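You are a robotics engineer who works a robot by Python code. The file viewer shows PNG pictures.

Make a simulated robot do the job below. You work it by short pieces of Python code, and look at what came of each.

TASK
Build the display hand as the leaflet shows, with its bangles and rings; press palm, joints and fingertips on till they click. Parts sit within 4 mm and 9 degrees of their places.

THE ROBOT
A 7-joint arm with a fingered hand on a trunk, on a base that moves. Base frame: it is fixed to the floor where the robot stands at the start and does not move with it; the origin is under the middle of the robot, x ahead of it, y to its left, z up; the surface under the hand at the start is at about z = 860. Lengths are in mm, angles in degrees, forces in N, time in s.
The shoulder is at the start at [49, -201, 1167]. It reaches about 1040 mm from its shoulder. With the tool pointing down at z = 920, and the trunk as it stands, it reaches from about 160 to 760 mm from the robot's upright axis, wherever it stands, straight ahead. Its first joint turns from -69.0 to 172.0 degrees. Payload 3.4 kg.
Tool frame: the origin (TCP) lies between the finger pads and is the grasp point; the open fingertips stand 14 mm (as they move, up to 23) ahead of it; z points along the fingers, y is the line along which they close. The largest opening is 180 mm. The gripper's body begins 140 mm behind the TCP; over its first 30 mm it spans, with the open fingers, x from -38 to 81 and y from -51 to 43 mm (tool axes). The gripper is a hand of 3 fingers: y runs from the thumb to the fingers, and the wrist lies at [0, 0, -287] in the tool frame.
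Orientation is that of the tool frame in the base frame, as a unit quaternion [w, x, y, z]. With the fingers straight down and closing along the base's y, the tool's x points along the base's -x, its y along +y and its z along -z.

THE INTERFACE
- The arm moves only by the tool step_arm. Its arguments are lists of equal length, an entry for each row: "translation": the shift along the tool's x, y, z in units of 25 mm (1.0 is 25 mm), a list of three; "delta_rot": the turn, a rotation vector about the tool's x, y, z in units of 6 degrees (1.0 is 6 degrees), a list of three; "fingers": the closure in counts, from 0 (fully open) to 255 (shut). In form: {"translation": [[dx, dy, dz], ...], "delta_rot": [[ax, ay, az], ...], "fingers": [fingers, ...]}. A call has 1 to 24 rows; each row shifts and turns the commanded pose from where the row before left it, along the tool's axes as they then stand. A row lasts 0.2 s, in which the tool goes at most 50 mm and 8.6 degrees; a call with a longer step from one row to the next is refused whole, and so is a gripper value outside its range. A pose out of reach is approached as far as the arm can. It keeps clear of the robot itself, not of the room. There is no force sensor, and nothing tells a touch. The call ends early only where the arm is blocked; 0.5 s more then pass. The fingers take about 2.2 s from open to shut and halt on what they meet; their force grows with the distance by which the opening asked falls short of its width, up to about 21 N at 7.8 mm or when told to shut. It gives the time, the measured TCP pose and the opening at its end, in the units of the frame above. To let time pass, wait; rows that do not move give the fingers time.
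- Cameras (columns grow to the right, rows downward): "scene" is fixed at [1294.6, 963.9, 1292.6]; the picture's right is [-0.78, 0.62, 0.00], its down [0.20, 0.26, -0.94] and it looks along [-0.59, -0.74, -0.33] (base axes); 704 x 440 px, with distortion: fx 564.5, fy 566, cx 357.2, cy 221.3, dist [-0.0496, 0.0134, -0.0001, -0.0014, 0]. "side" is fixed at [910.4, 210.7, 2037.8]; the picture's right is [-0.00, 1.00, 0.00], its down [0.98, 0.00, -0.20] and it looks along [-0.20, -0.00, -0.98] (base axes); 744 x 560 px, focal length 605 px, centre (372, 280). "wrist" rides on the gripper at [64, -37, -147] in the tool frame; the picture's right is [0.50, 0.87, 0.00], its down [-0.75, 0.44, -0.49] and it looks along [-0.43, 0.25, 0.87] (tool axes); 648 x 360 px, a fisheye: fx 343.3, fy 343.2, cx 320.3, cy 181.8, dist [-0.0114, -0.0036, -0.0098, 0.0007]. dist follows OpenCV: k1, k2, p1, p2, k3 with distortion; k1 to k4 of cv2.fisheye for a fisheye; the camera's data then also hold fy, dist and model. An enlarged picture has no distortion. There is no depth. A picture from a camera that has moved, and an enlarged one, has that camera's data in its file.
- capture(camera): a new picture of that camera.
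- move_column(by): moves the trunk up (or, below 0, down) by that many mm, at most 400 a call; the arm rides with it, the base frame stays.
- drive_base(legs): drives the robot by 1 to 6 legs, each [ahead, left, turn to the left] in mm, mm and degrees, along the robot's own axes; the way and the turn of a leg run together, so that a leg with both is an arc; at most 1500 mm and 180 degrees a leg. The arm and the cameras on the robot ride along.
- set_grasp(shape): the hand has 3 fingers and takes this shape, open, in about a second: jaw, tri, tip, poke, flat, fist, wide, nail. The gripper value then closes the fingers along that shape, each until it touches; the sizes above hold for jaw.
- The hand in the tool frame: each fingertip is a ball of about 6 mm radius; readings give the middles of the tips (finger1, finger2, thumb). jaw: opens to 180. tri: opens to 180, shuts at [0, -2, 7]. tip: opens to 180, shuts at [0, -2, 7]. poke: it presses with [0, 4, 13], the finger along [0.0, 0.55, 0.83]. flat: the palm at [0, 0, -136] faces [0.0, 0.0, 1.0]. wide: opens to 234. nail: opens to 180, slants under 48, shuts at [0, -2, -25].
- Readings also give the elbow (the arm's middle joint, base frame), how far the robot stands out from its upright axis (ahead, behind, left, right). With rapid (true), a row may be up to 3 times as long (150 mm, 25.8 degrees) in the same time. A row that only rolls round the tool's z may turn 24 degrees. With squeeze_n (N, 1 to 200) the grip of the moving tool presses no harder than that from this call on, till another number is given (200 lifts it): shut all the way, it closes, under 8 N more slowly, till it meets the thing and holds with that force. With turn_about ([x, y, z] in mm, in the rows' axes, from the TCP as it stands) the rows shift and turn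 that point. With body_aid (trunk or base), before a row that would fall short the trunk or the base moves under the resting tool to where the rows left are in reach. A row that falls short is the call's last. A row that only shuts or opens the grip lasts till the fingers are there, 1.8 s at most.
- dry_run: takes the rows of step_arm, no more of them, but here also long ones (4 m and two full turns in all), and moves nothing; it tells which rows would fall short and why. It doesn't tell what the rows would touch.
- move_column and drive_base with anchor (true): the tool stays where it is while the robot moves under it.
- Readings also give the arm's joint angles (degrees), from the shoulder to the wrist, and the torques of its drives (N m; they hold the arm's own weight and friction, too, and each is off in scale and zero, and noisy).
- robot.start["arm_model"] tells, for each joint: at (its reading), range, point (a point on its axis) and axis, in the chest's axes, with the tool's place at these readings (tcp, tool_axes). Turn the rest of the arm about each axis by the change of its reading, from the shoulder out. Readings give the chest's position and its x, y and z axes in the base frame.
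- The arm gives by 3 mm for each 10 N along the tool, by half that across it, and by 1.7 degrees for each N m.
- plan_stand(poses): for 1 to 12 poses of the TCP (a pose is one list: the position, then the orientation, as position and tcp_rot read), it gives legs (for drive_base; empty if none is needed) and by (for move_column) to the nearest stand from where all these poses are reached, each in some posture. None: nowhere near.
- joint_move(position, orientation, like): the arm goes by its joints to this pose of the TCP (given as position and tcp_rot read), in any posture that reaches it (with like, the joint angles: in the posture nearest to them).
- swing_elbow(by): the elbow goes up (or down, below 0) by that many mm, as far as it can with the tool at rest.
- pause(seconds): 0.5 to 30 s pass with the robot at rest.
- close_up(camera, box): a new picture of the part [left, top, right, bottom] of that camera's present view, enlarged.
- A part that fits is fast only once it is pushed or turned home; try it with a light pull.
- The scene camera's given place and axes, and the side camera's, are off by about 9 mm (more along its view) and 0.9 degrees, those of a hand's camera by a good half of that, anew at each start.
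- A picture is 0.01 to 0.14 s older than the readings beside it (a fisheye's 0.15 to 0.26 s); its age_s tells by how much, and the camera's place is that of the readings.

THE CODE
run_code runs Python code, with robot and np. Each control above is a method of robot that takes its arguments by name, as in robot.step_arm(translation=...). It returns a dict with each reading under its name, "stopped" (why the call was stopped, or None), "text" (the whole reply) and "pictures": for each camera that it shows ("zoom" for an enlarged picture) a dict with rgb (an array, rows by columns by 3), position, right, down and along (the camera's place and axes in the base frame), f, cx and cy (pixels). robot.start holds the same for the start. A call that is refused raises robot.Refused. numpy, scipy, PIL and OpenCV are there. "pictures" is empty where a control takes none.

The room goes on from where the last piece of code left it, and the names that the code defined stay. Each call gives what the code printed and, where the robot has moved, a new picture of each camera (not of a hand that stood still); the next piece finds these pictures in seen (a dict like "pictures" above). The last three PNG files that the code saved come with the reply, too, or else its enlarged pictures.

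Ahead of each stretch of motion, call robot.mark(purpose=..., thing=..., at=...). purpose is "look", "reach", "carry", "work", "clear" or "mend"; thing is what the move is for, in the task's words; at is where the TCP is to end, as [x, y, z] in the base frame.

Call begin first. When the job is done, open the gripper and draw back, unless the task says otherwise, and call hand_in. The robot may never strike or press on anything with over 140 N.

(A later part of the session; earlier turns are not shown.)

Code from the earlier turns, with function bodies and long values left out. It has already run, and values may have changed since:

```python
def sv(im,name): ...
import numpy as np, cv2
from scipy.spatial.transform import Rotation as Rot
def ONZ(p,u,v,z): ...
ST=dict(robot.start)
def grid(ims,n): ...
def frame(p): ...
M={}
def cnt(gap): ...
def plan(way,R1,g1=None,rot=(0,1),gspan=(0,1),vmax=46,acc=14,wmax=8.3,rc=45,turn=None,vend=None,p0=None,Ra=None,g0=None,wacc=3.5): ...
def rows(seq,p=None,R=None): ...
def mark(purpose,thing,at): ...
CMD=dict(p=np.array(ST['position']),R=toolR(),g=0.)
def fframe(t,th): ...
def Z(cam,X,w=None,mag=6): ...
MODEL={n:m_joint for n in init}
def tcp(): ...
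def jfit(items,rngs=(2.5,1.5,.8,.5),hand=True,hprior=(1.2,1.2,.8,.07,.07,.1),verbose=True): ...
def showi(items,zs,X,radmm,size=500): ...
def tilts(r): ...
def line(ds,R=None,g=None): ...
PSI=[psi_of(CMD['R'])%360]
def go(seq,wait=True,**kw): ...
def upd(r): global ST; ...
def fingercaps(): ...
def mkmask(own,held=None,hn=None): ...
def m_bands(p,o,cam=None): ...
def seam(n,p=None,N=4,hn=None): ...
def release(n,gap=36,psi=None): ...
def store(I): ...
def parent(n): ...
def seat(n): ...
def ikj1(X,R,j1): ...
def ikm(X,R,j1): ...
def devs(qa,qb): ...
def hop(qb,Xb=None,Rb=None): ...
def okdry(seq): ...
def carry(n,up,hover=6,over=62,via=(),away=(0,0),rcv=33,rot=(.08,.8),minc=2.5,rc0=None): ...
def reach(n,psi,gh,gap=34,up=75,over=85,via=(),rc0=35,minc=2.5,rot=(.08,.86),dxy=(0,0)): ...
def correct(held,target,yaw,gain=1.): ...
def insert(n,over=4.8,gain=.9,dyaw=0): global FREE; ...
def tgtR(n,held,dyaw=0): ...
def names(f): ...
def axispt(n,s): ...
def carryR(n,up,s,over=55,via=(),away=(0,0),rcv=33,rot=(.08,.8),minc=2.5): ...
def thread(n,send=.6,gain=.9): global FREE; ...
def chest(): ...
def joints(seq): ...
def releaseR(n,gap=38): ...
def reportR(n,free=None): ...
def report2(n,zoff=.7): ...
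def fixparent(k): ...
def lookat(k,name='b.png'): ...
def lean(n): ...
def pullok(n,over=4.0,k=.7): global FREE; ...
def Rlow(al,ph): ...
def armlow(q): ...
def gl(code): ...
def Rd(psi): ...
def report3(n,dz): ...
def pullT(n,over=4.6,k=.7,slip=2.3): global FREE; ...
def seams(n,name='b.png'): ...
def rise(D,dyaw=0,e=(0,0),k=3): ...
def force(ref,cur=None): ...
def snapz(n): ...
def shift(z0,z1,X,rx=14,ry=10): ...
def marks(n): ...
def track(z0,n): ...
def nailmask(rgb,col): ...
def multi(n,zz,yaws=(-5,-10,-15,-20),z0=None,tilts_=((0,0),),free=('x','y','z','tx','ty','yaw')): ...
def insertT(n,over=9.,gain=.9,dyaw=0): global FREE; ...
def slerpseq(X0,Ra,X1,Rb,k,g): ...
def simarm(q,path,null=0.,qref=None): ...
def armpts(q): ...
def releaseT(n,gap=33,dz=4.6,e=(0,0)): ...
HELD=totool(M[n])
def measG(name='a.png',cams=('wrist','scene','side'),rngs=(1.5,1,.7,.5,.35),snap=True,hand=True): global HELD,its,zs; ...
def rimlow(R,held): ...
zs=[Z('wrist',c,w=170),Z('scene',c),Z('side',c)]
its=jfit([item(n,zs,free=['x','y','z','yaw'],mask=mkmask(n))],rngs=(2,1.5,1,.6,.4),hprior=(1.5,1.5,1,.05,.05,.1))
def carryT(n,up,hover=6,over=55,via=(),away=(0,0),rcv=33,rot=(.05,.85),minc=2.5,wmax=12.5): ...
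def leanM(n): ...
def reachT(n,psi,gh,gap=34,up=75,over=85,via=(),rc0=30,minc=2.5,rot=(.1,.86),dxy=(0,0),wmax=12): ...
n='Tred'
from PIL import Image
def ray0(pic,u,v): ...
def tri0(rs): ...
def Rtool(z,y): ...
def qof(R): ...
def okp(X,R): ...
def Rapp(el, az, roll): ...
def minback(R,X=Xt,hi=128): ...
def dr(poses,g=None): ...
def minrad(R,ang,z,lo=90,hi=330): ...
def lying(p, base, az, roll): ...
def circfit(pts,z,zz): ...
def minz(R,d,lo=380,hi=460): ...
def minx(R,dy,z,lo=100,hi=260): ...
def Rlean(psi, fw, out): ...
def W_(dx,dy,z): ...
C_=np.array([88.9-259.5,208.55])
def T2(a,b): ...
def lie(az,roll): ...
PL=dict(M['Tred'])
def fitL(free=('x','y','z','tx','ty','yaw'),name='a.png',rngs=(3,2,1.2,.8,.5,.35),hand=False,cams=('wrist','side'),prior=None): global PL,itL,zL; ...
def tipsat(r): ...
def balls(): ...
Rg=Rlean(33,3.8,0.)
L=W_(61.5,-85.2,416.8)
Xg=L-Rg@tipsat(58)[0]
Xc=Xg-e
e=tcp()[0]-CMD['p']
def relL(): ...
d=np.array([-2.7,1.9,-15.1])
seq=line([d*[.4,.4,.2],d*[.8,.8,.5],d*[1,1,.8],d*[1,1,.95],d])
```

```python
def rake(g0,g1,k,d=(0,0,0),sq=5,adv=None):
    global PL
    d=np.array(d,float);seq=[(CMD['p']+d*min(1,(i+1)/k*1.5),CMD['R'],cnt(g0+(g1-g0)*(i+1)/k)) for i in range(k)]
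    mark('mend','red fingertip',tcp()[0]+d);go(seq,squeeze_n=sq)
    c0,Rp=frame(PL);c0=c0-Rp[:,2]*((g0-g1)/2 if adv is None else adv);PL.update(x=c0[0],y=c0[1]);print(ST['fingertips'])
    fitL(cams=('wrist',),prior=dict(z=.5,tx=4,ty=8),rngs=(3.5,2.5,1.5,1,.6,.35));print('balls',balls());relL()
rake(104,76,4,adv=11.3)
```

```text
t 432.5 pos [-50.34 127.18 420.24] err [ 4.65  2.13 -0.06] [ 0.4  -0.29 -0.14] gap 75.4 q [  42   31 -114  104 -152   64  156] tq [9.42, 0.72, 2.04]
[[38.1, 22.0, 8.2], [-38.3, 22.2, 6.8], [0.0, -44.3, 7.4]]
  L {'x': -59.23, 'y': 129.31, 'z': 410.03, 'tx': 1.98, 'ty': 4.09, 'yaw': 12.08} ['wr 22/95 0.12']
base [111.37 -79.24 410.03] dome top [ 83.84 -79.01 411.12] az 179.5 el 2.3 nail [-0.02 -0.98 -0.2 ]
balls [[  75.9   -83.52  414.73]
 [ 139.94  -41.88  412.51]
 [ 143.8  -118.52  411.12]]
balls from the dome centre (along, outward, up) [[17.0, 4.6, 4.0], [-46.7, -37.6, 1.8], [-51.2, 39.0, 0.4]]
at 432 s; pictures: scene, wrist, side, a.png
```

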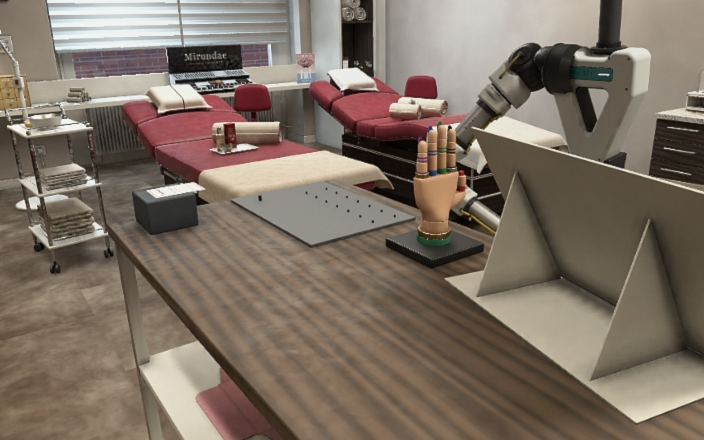

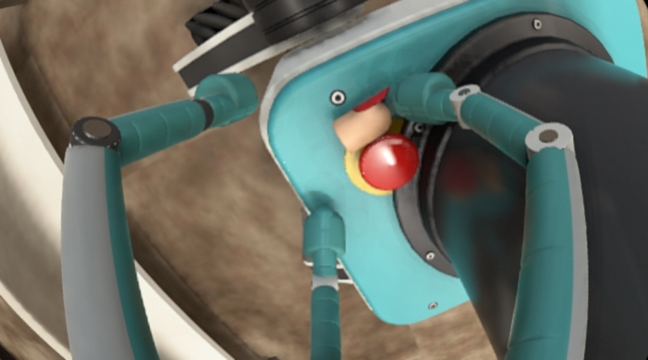

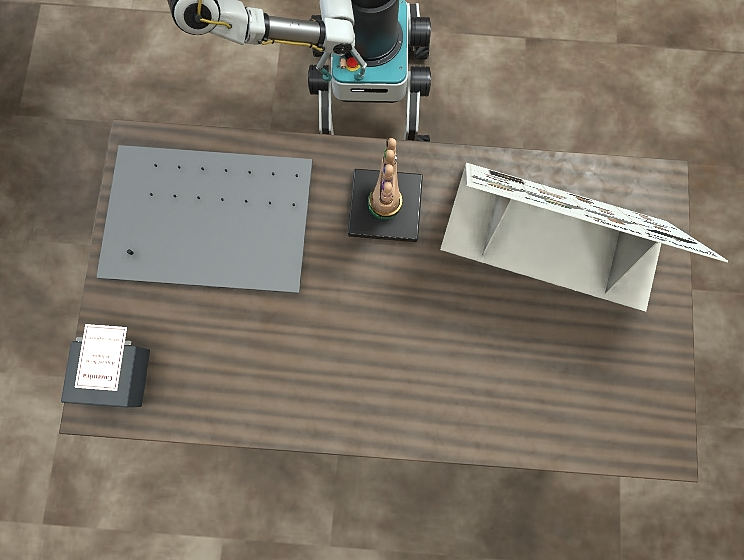

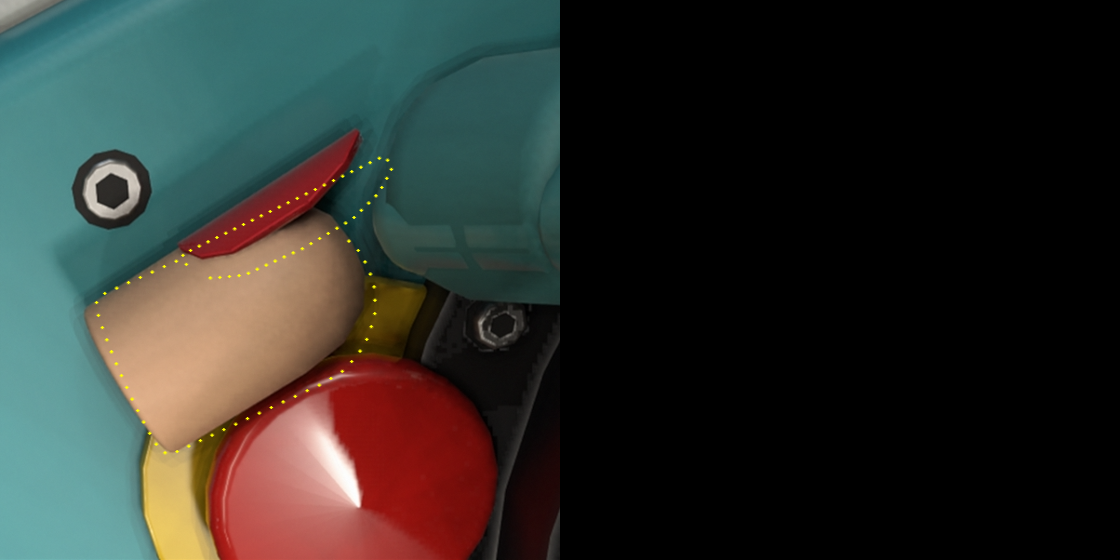

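```python
def setL(b,az,roll,z=410.):
    PL.update(x=C_[0]+b[0],y=C_[1]+b[1],z=z,tx=0,ty=0,yaw=0,R0=lie(az,roll))
setL((113.5,-79),186,-22)
fitL(cams=('wrist',),prior=dict(z=.3,tx=6,ty=1),rngs=(2,1.5,1,.6,.35));print('balls',balls());relL()
zS=Z('side',W_(105,-80,410),w=62);Image.fromarray(zS['rgb']).save('s1.png')
```

```text
L {'x': -58.53, 'y': 129.58, 'z': 409.99, 'tx': -0.92, 'ty': -0.08, 'yaw': -0.65} ['wr 41/82 0.05']
base [112.07 -78.97 409.99] dome top [ 84.65 -81.72 409.57] az 185.7 el -0.9 nail [ 0.1  -0.92 -0.39]
balls [[  75.9   -83.52  414.73]
 [ 139.94  -41.88  412.51]
 [ 143.8  -118.52  411.12]]
balls from the dome centre (along, outward, up) [[18.0, 0.9, 5.0], [-49.9, -34.1, 2.8], [-46.1, 42.5, 1.4]]
at 432 s; pictures: a.png, s1.png
```

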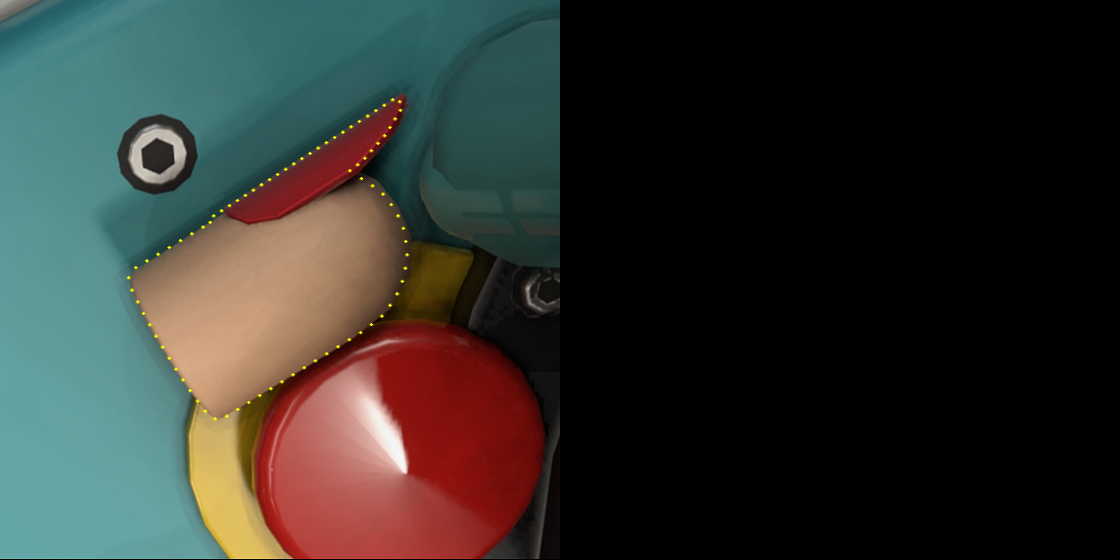

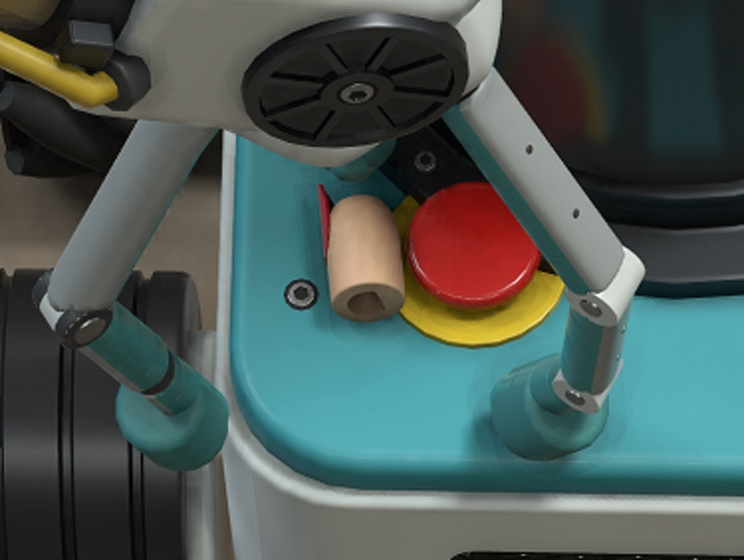

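```python
print(robot.dry_run(**rows(line([[0,1,-2.2]])))['text'])
rake(76,50,5,d=(0,1,-2.2),adv=12)
```

```text
every row is in reach
fingertips at the last pose, as now bent (base frame): [[-96.0, 126.0, 413.0], [-31.0, 168.0, 410.0], [-28.0, 91.0, 409.0]]
t 435.2 pos [-51.03 128.26 418.33] err [3.96 2.21 0.23] [ 0.32 -0.2  -0.02] gap 51.3 q [  42   31 -114  104 -152   64  156] tq [9.54, 1.0, 2.04]
[[26.6, 15.2, 7.0], [-27.0, 16.1, 7.5], [-0.1, -32.2, 7.3]]
  L {'x': -43.73, 'y': 131.61, 'z': 410.0, 'tx': 0.23, 'ty': -1.7, 'yaw': 7.49} ['wr 34/96 0.08']
base [126.87 -76.94 410.  ] dome top [ 99.55 -80.48 409.36] az 187.4 el -1.3 nail [ 0.13 -0.96 -0.26]
balls [[  88.61  -81.99  413.26]
 [ 132.96  -52.04  410.13]
 [ 136.69 -107.19  409.79]]
balls from the dome centre (along, outward, up) [[20.2, 0.1, 3.7], [-27.7, -23.9, 0.6], [-24.3, 31.3, 0.2]]
at 435 s; pictures: scene, wrist, side, a.png
```

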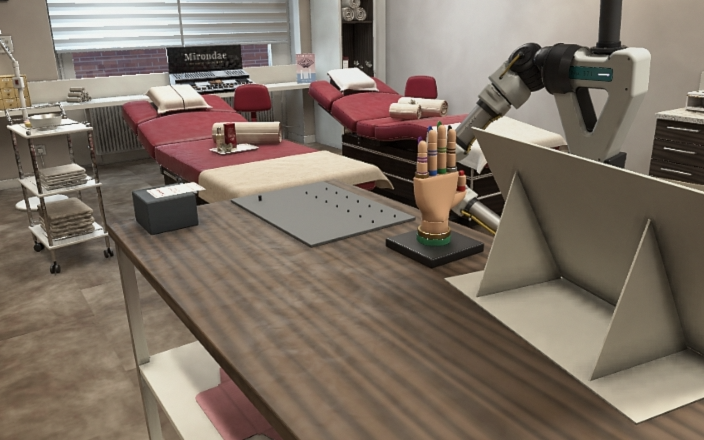

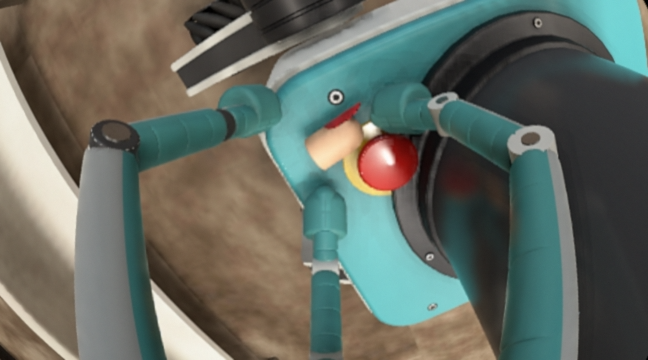

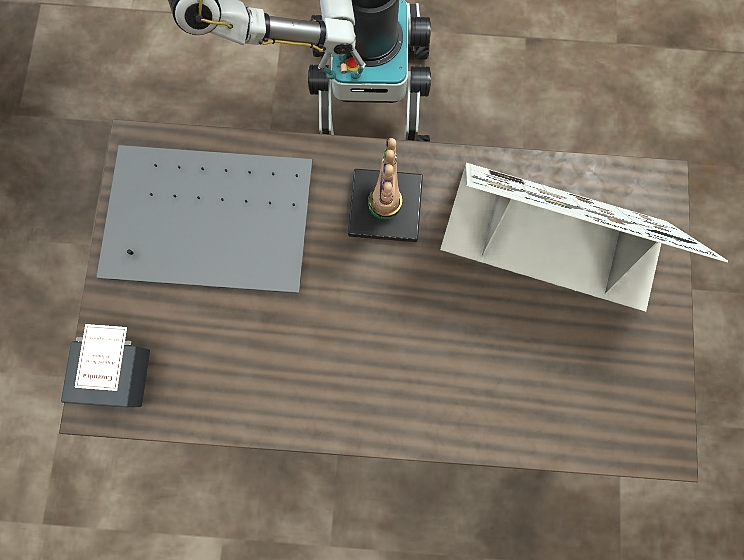

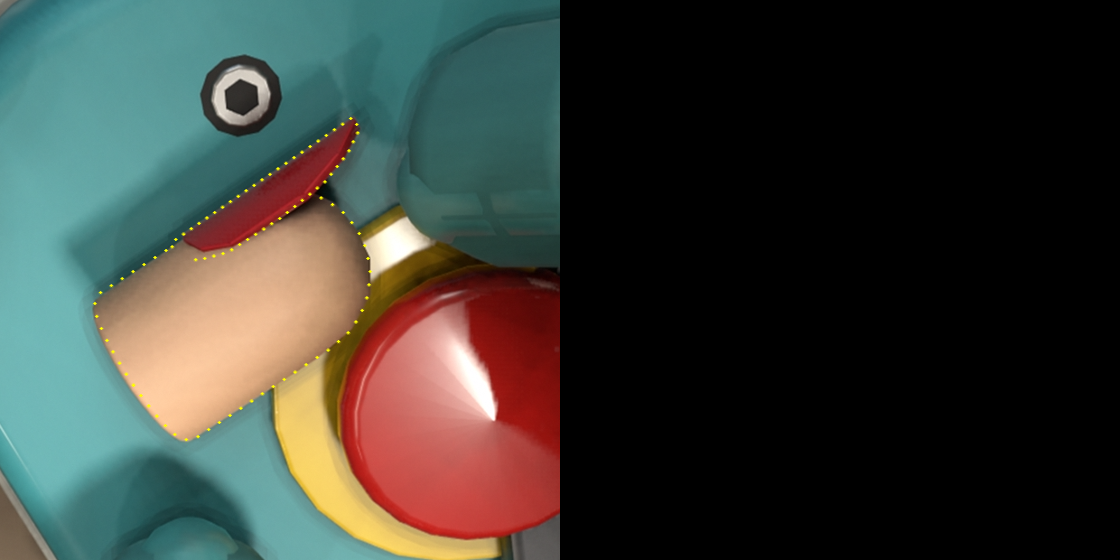

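```python
Rz=Rot.from_euler('z',3,degrees=True).as_matrix();X=CMD['p']+[0,1.5,-.6];R=Rz@CMD['R']
print(robot.dry_run(**rows([(X,R,CMD['g'])]))['text'])
seq=[(X,R,cnt(46)),(X,R,cnt(41)),(X,R,cnt(36)),(X,R,cnt(31)),(X,R,cnt(26)),(X,R,cnt(21)),(X,R,255.)]
mark('mend','red fingertip',tcp()[0]+[0,1.5,-.6]);go(seq,squeeze_n=6);PSI[0]=36
c0,Rp=frame(PL);c0=c0-Rp[:,2]*9;PL.update(x=c0[0],y=c0[1]);print(ST['fingertips'])
fitL(cams=('wrist',),prior=dict(z=.5,tx=4,ty=3),rngs=(3.5,2.5,1.5,1,.6,.35));print('balls',balls());relL()
zS=Z('side',W_(120,-80,410),w=62);Image.fromarray(zS['rgb']).save('s1.png')
```

```text
every row is in reach
fingertips at the last pose, as now bent (base frame): [[-82.0, 126.0, 413.0], [-39.0, 158.0, 410.0], [-33.0, 103.0, 410.0]]
t 438.7 pos [-51.81 128.67 417.78] err [3.17 1.12 0.27] [ 0.52 -0.12 -0.12] gap 22.2 q [  43   30 -115  104 -151   64  154] tq [9.43, 0.79, 2.05]
[[12.5, 6.6, 5.7], [-11.9, 6.8, 6.8], [0.1, -16.8, 7.3]]
  L {'x': -32.88, 'y': 133.19, 'z': 410.02, 'tx': 0.41, 'ty': 1.13, 'yaw': -4.81} ['wr 26/92 0.16']
base [137.72 -75.36 410.02] dome top [110.34 -78.43 409.71] az 186.4 el -0.6 nail [ 0.11 -0.93 -0.34]
balls [[104.46 -81.83 412.98]
 [124.   -67.35 410.7 ]
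 [128.07 -93.5  409.79]]
balls from the dome centre (along, outward, up) [[15.4, 2.7, 3.2], [-5.7, -9.5, 0.9], [-6.8, 17.0, -0.0]]
at 439 s; pictures: scene, wrist, side, a.png, s1.png
```

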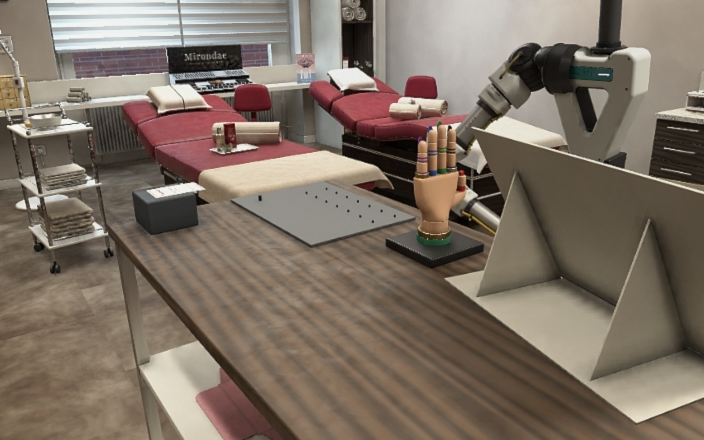

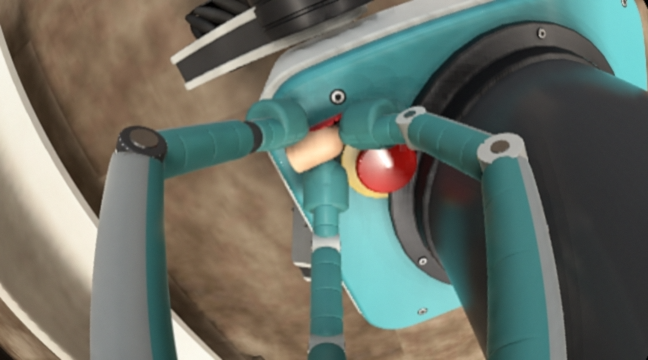

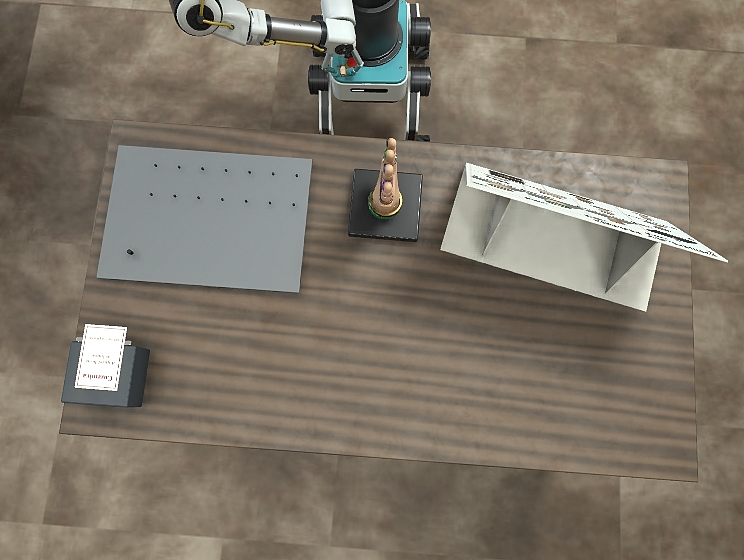

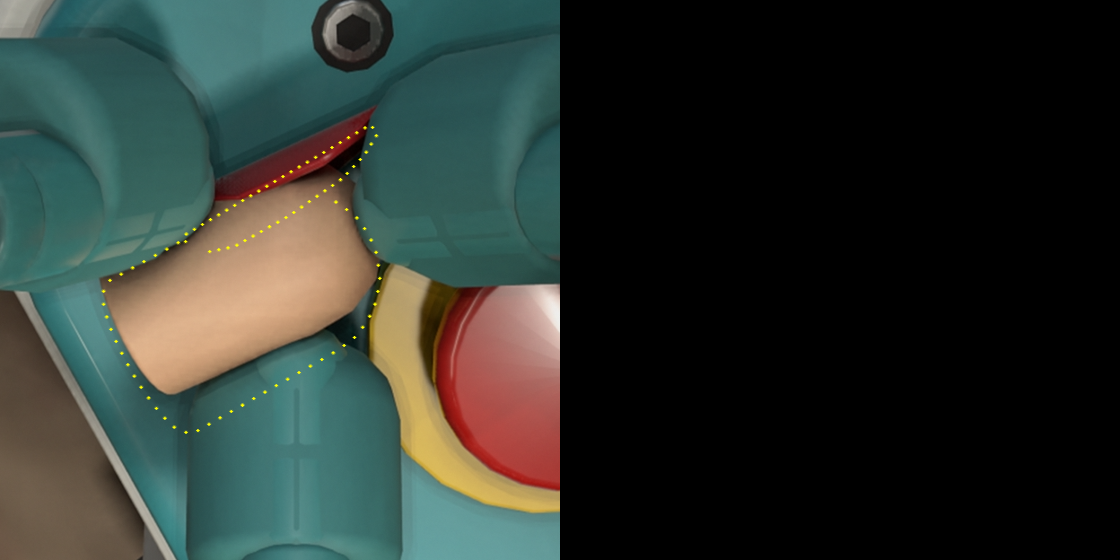

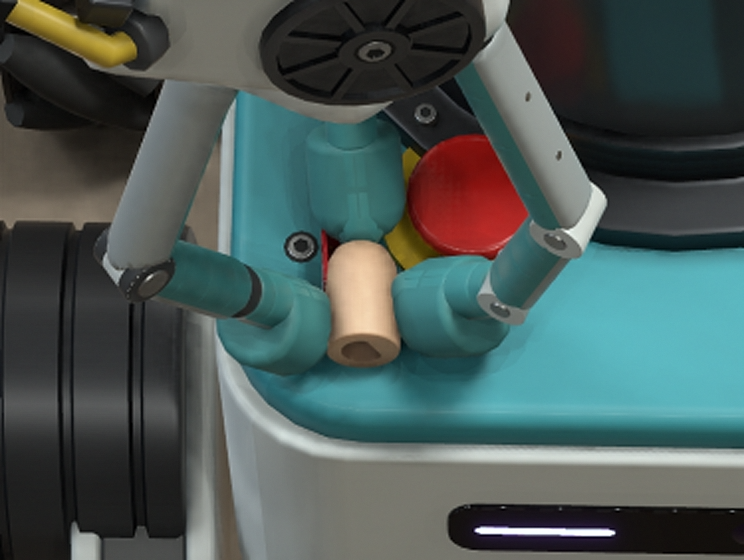

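```python
setL((137.9,-79.6),181,-42)
def fitH(name='a.png',cams=('wrist','side'),rngs=(1.5,1,.7,.5,.35),prior=dict(z=1.5,tx=6,ty=6,yaw=15)):
    global HELD,zs,its
    t,R=tcp();c,Rp=frame(HELD);c=t+R@(c+Rp[:,2]*14);zs=[Z(k,c,w=(150 if k=='wrist' else None)) for k in cams]
    its=jfit([dict(n='held',m=MODEL[n],p=HELD,free=['x','y','z','tx','ty','yaw'],zs=zs[:1],held=True,mask=mkmask(n),prior=prior)],rngs=rngs,hand=False)
    HELD=its[0]['p'];c0,Rp=frame(HELD);HELD.update(R0=Rp,tx=0,ty=0,yaw=0)
    B=(np.array(ST['fingertips'],float)-c0)@Rp
    print('base in tool',c0,'axis',Rp[:,2],'nail',-Rp[:,0],'\nballs in part: radius',np.hypot(B[:,0],B[:,1]),'angle from nail',np.degrees(np.arctan2(-B[:,1],-B[:,0])).round(),'height',B[:,2],'gap',ST['finger_gap'])
    sv(grid(showi([dict(its[0],p=HELD)],zs,c,30,560),2),name)
t,R=tcp();c0,Rp=frame(PL);cl=R.T@(c0-t)
HELD=dict(M['Tred']);HELD.update(x=cl[0],y=cl[1],z=cl[2],tx=0,ty=0,yaw=0,R0=R.T@Rp)
fitH('b.png')
mark('mend','red fingertip',tcp()[0]+[0,0,12]);go(line([[0,0,2],[0,0,6],[0,0,10],[0,0,12]]))
fitH('a.png')
```

```text
held {'x': -15.76, 'y': -12.54, 'z': 6.58, 'tx': -0.93, 'ty': 2.52, 'yaw': -0.41} ['wr 14/79 0.07']
base in tool [-15.76 -12.54   6.58] axis [0.79 0.61 0.05] nail [ 0.43 -0.61  0.67] 
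balls in part: radius [ 3.15 13.03 13.02] angle from nail [  94. -140.   41.] height [34.   14.81 10.04] gap 22.2
t 440.3 pos [-50.92 128.49 429.88] err [4.07 0.94 0.37] [ 0.49 -0.22 -0.07] gap 22.2 q [  43   31 -115  106 -151   65  154] tq [9.42, 0.45, 2.05]
  held {'x': -15.87, 'y': -12.79, 'z': 6.75, 'tx': -1.43, 'ty': 0.4, 'yaw': 3.24} ['wr 16/78 0.07']
base in tool [-15.87 -12.79   6.75] axis [0.78 0.62 0.06] nail [ 0.46 -0.63  0.63] 
balls in part: radius [ 4.05 12.85 13.11] angle from nail [  89. -145.   39.] height [34.14 15.31  9.98] gap 22.2
at 440 s; pictures: scene, wrist, side, b.png, a.png
```

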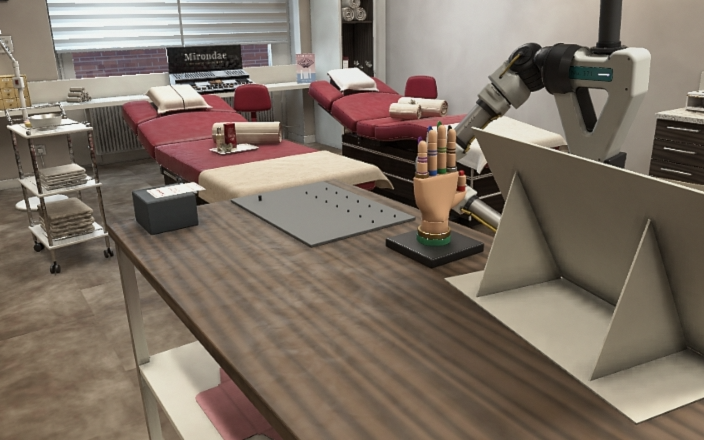

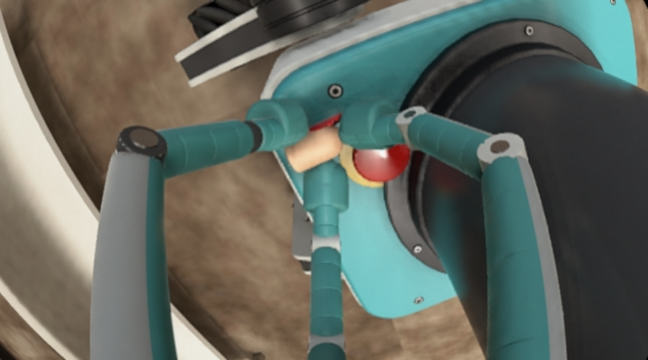

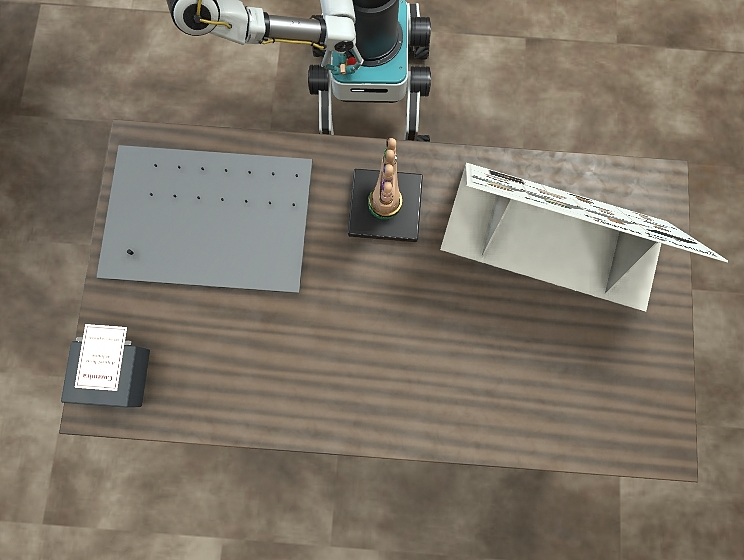

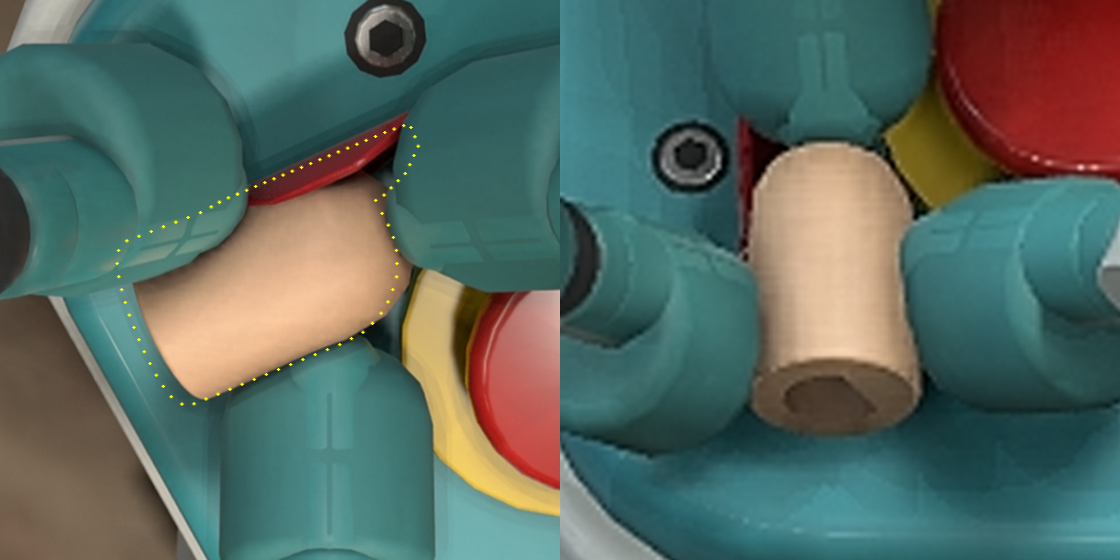

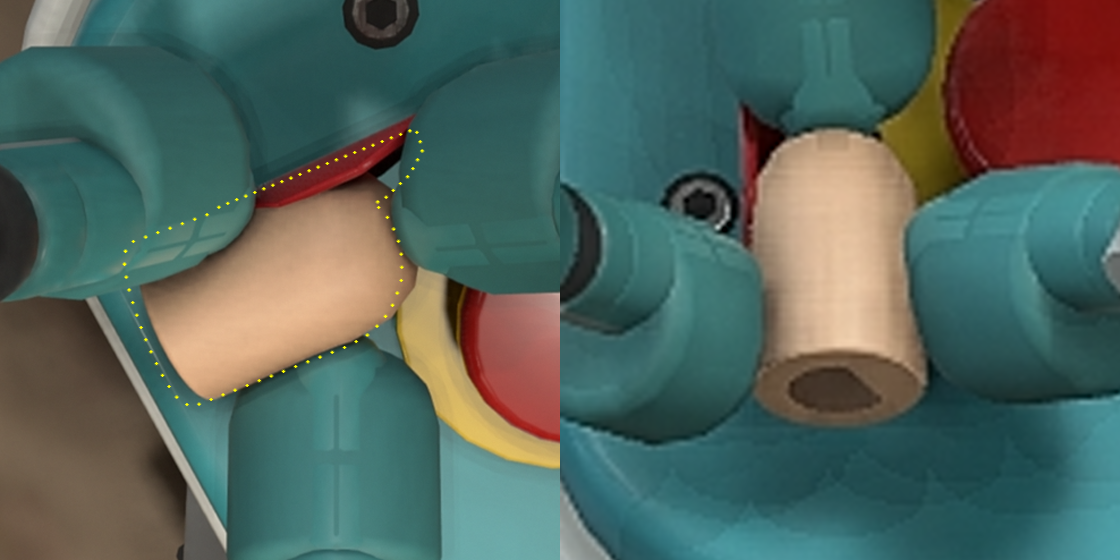

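```python
c0,Rp=frame(HELD);c0=c0+Rp[:,2]*1.8+[0.3,0,0];HELD.update(x=c0[0],y=c0[1],z=c0[2])
fitH('a.png',rngs=(1.2,1,.7,.5,.35))
zM=Z('side',np.array([440,20,868.]),w=124);Image.fromarray(zM['rgb']).resize((1488,1120),Image.LANCZOS).save('s1.png')
zC=Z('scene',np.array([440,20,868.]),w=117);Image.fromarray(zC['rgb']).resize((1408,880),Image.LANCZOS).save('s2.png')
sp=dict(robot.capture(camera='side')['pictures']['side'],cam='side',Rn=zM['Rn'],view=zM['view'])
for nm,uv in [('corner',(311,159)),('corner',(118,146)),('corner',(300,291)),('peg',(296.5,175.5)),('peg',(273,174)),('peg',(249.5,172.5)),('peg',(226,170.5))]: print(nm,ONZ(sp,*uv,868.2))
```

```text
held {'x': -14.2, 'y': -11.34, 'z': 6.8, 'tx': 1.3, 'ty': -2.14, 'yaw': -2.05} ['wr 15/79 0.06']
base in tool [-14.2  -11.34   6.8 ] axis [0.81 0.59 0.07] nail [ 0.41 -0.64  0.65] 
balls in part: radius [ 3.47 13.32 12.84] angle from nail [ 109. -143.   41.] height [31.99 12.53  8.34] gap 22.2
corner [420.62  90.44 868.2 ]
corner [ 397.89 -307.5   868.2 ]
corner [696.24  77.65 868.2 ]
peg [456.83  62.   868.2 ]
peg [454.27  13.94 868.2 ]
peg [451.72 -34.14 868.2 ]
peg [448.08 -82.33 868.2 ]
at 440 s; pictures: a.png, s1.png, s2.png
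```

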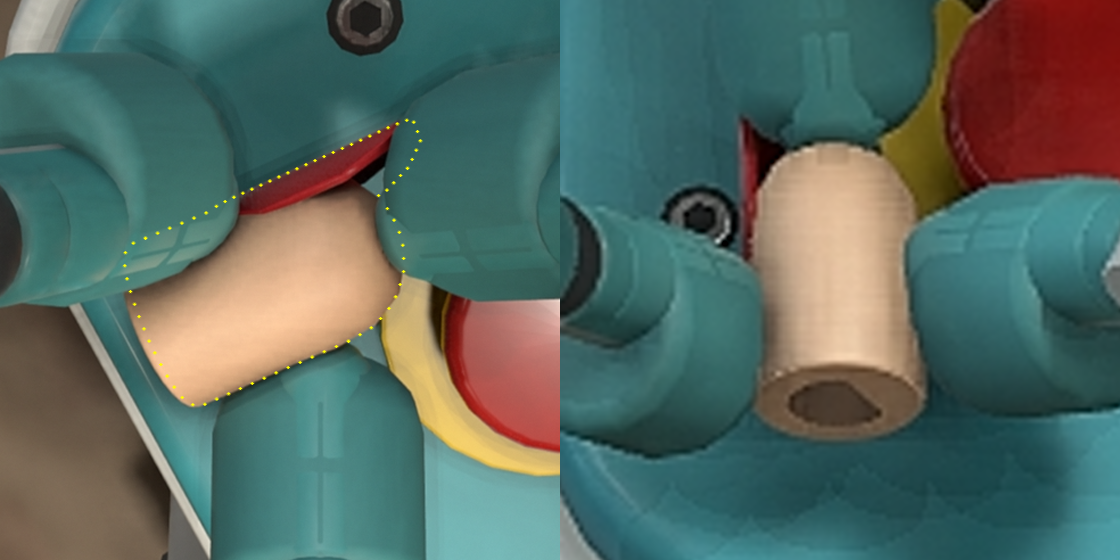

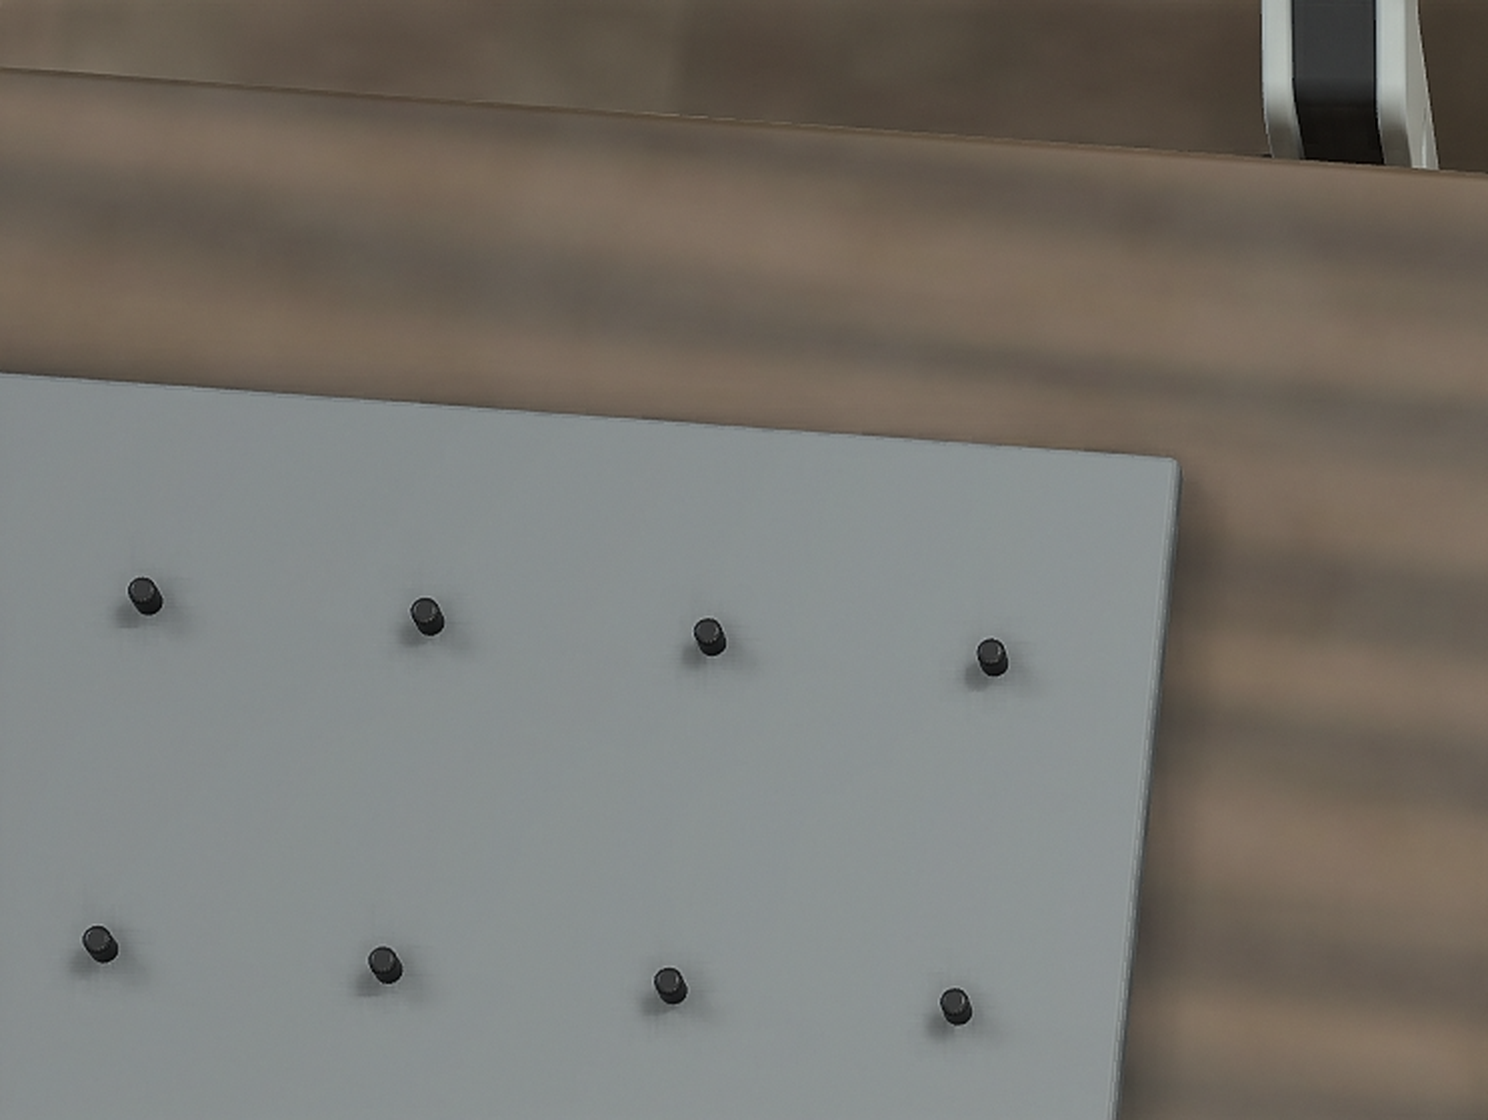

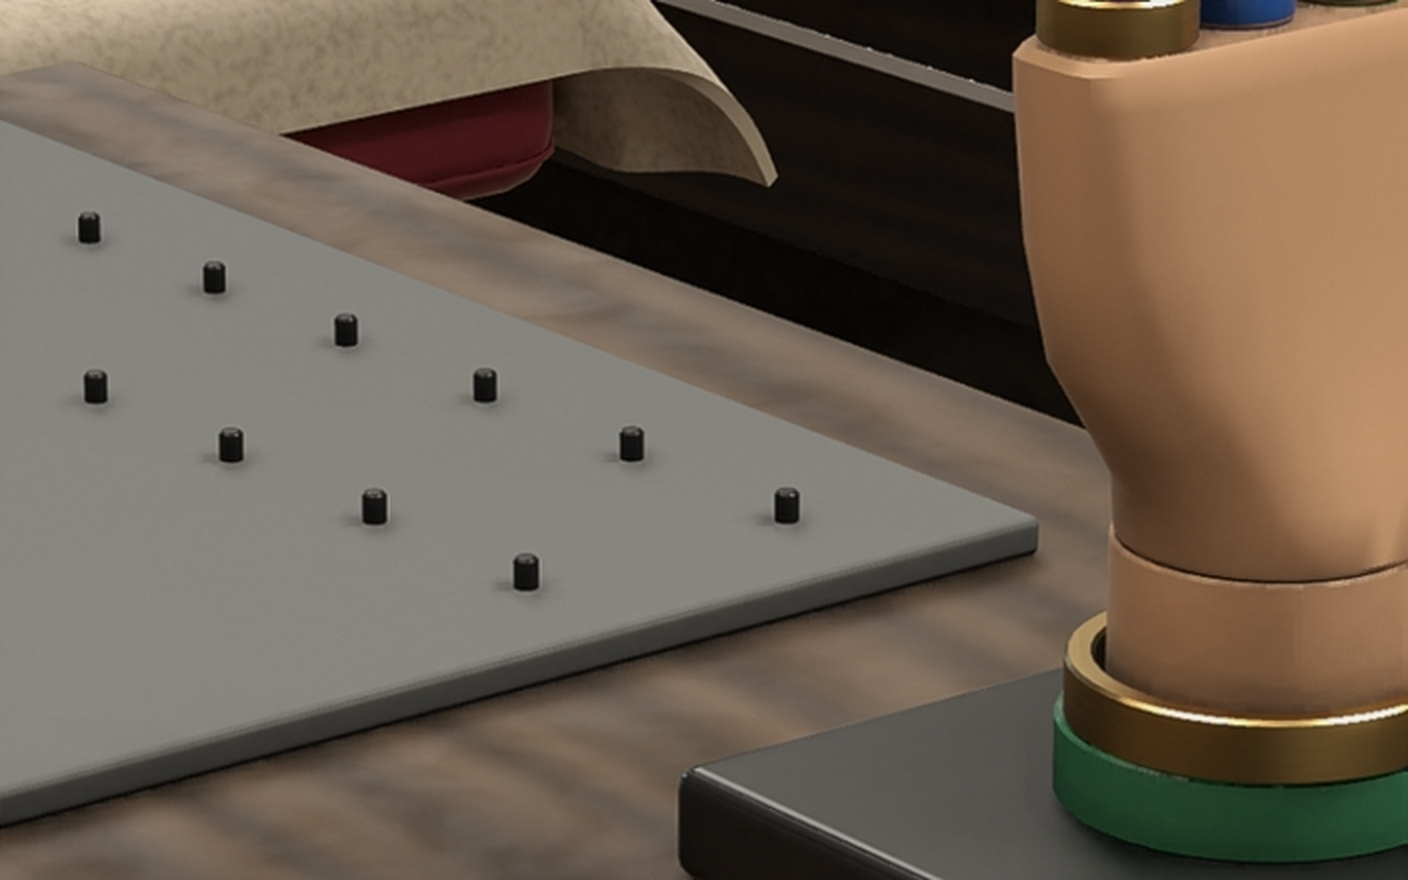

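```python
za=Z('wrist',tcp()[0]+[0,0,-7],w=120);r=robot.pause(seconds=4);upd(r);zb=Z('wrist',tcp()[0]+[0,0,-7],w=120)
fitH('a.png',rngs=(1,.7,.5,.35))
def Rstand(al,tau,rho):
    # tool z along azimuth al, tau below level; the part upright but for that, then rolled by rho
    c0,Rp=frame(HELD);a=Rp[:,2].copy();a[2]=0;a/=np.linalg.norm(a)
    z=np.array([np.cos(np.radians(al))*np.cos(np.radians(tau)),np.sin(np.radians(al))*np.cos(np.radians(tau)),-np.sin(np.radians(tau))]);u=np.array([0,0,1.]);u-=z*(u@z);u/=np.linalg.norm(u)
    A=np.stack([a,np.cross([0,0,1.],a),[0,0,1.]],1);B=np.stack([u,np.cross(z,u),z],1)
    return B@A.T@Rot.from_euler('z',rho,degrees=True).as_matrix()
def capsT(tips):
    A=[]
    for k,tp in enumerate(np.array(tips,float)):
        r=np.hypot(tp[0],tp[1]);th=tilts(r+1.5)[1 if k==2 else 0];F=fframe(tp,th);u=np.array([tp[0],tp[1],0])/r;tp=tp+u*1.2
        k1=tp-F[:,2]*34;k2=k1+u*(8 if k<2 else 14)+[0,0,-44];k3=u*30+[0,0,-137]
        A+=[(tp-F[:,2]*s,6.5,0) for s in(0,8)]+[(tp+F[:,0]*5.5-F[:,2]*s,11.5,1) for s in(4,9,13)]+[(tp-F[:,2]*s,7.5,0) for s in(22,28)]+[(k1,9,0)]+[(k1+(k2-k1)*f,8.5,0) for f in np.linspace(.15,1,6)]+[(k2+(k3-k2)*f,9,0) for f in np.linspace(.15,1,8)]
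    return np.array([a[0] for a in A]),np.array([a[1] for a in A]),np.array([a[2] for a in A],bool)
def surfd(Q):
    xm=420.62+(Q[:,1]-90.44)*(420.62-397.89)/(90.44+307.5);xt=336.5+(Q[:,1]+329.2)*(410.4-336.5)/1200
    f=lambda x0,z0:np.where((Q[:,0]<x0)&(Q[:,2]>z0),np.hypot(x0-Q[:,0],Q[:,2]-z0),np.maximum(x0-Q[:,0],Q[:,2]-z0))
    return np.minimum(f(xm,868.2),f(xt,860.25))
def rimlow2(R):
    c0,Rp=frame(HELD);th=np.linspace(0,2*np.pi,72);Q=(R@(c0[:,None]+Rp@np.array([9.2*np.cos(th),9.2*np.sin(th),0*th]))).T;return Q[:,2].min()
SP=np.array([429.5,-9.,868.2])
def standpose(R):
    X=SP-R@frame(HELD)[0];X[2]=SP[2]-rimlow2(R);return X
for tau in (4,8,12):
    for rho in (-5,0,5):
        R=Rstand(10,tau,rho);X=standpose(R);C,rad,pad=capsT(ST['fingertips']);d=surfd(C@R.T+X)-rad
        print(tau,rho,'part tilt',round(np.degrees(np.arccos((R@frame(HELD)[1][:,2])[2])),1),'links',d[~pad].min().round(1),'pads',d[pad].min().round(1),X.round(1))
```

```text
t 444.3 pos [-51.03 128.56 429.88] err [3.95 1.   0.38] [ 0.5  -0.21 -0.06] gap 22.2 q [  43   31 -115  106 -151   65  154] tq [9.58, 0.78, 2.17]
  held {'x': -14.0, 'y': -11.6, 'z': 6.79, 'tx': -0.21, 'ty': 0.61, 'yaw': 2.19} ['wr 10/78 0.01']
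base in tool [-14.   -11.6    6.79] axis [0.8  0.6  0.06] nail [ 0.44 -0.65  0.62] 
balls in part: radius [ 3.34 13.5  12.61] angle from nail [ 106. -145.   39.] height [31.99 12.67  8.2 ] gap 22.2
4 -5 part tilt 9.1 links -6.4 pads -10.4 [424.   -9.3 888.2]
4 0 part tilt 7.6 links -3.5 pads -8.7 [424.2 -10.9 888. ]
4 5 part tilt 9.1 links -5.5 pads -6.5 [424.5 -12.4 888.1]
8 -5 part tilt 12.6 links -1.1 pads -9.3 [425.3  -9.1 889.1]
8 0 part tilt 11.6 links -0.6 pads -7.5 [425.5 -10.6 889. ]
8 5 part tilt 12.6 links -3.4 pads -5.4 [425.8 -12.2 889. ]
12 -5 part tilt 16.3 links 1.2 pads -8.1 [426.6  -8.8 890. ]
12 0 part tilt 15.6 links 1.7 pads -6.3 [426.8 -10.4 889.8]
12 5 part tilt 16.3 links -1.2 pads -4.3 [427.1 -12.  889.8]
at 444 s; pictures: scene, wrist, side, a.png
```

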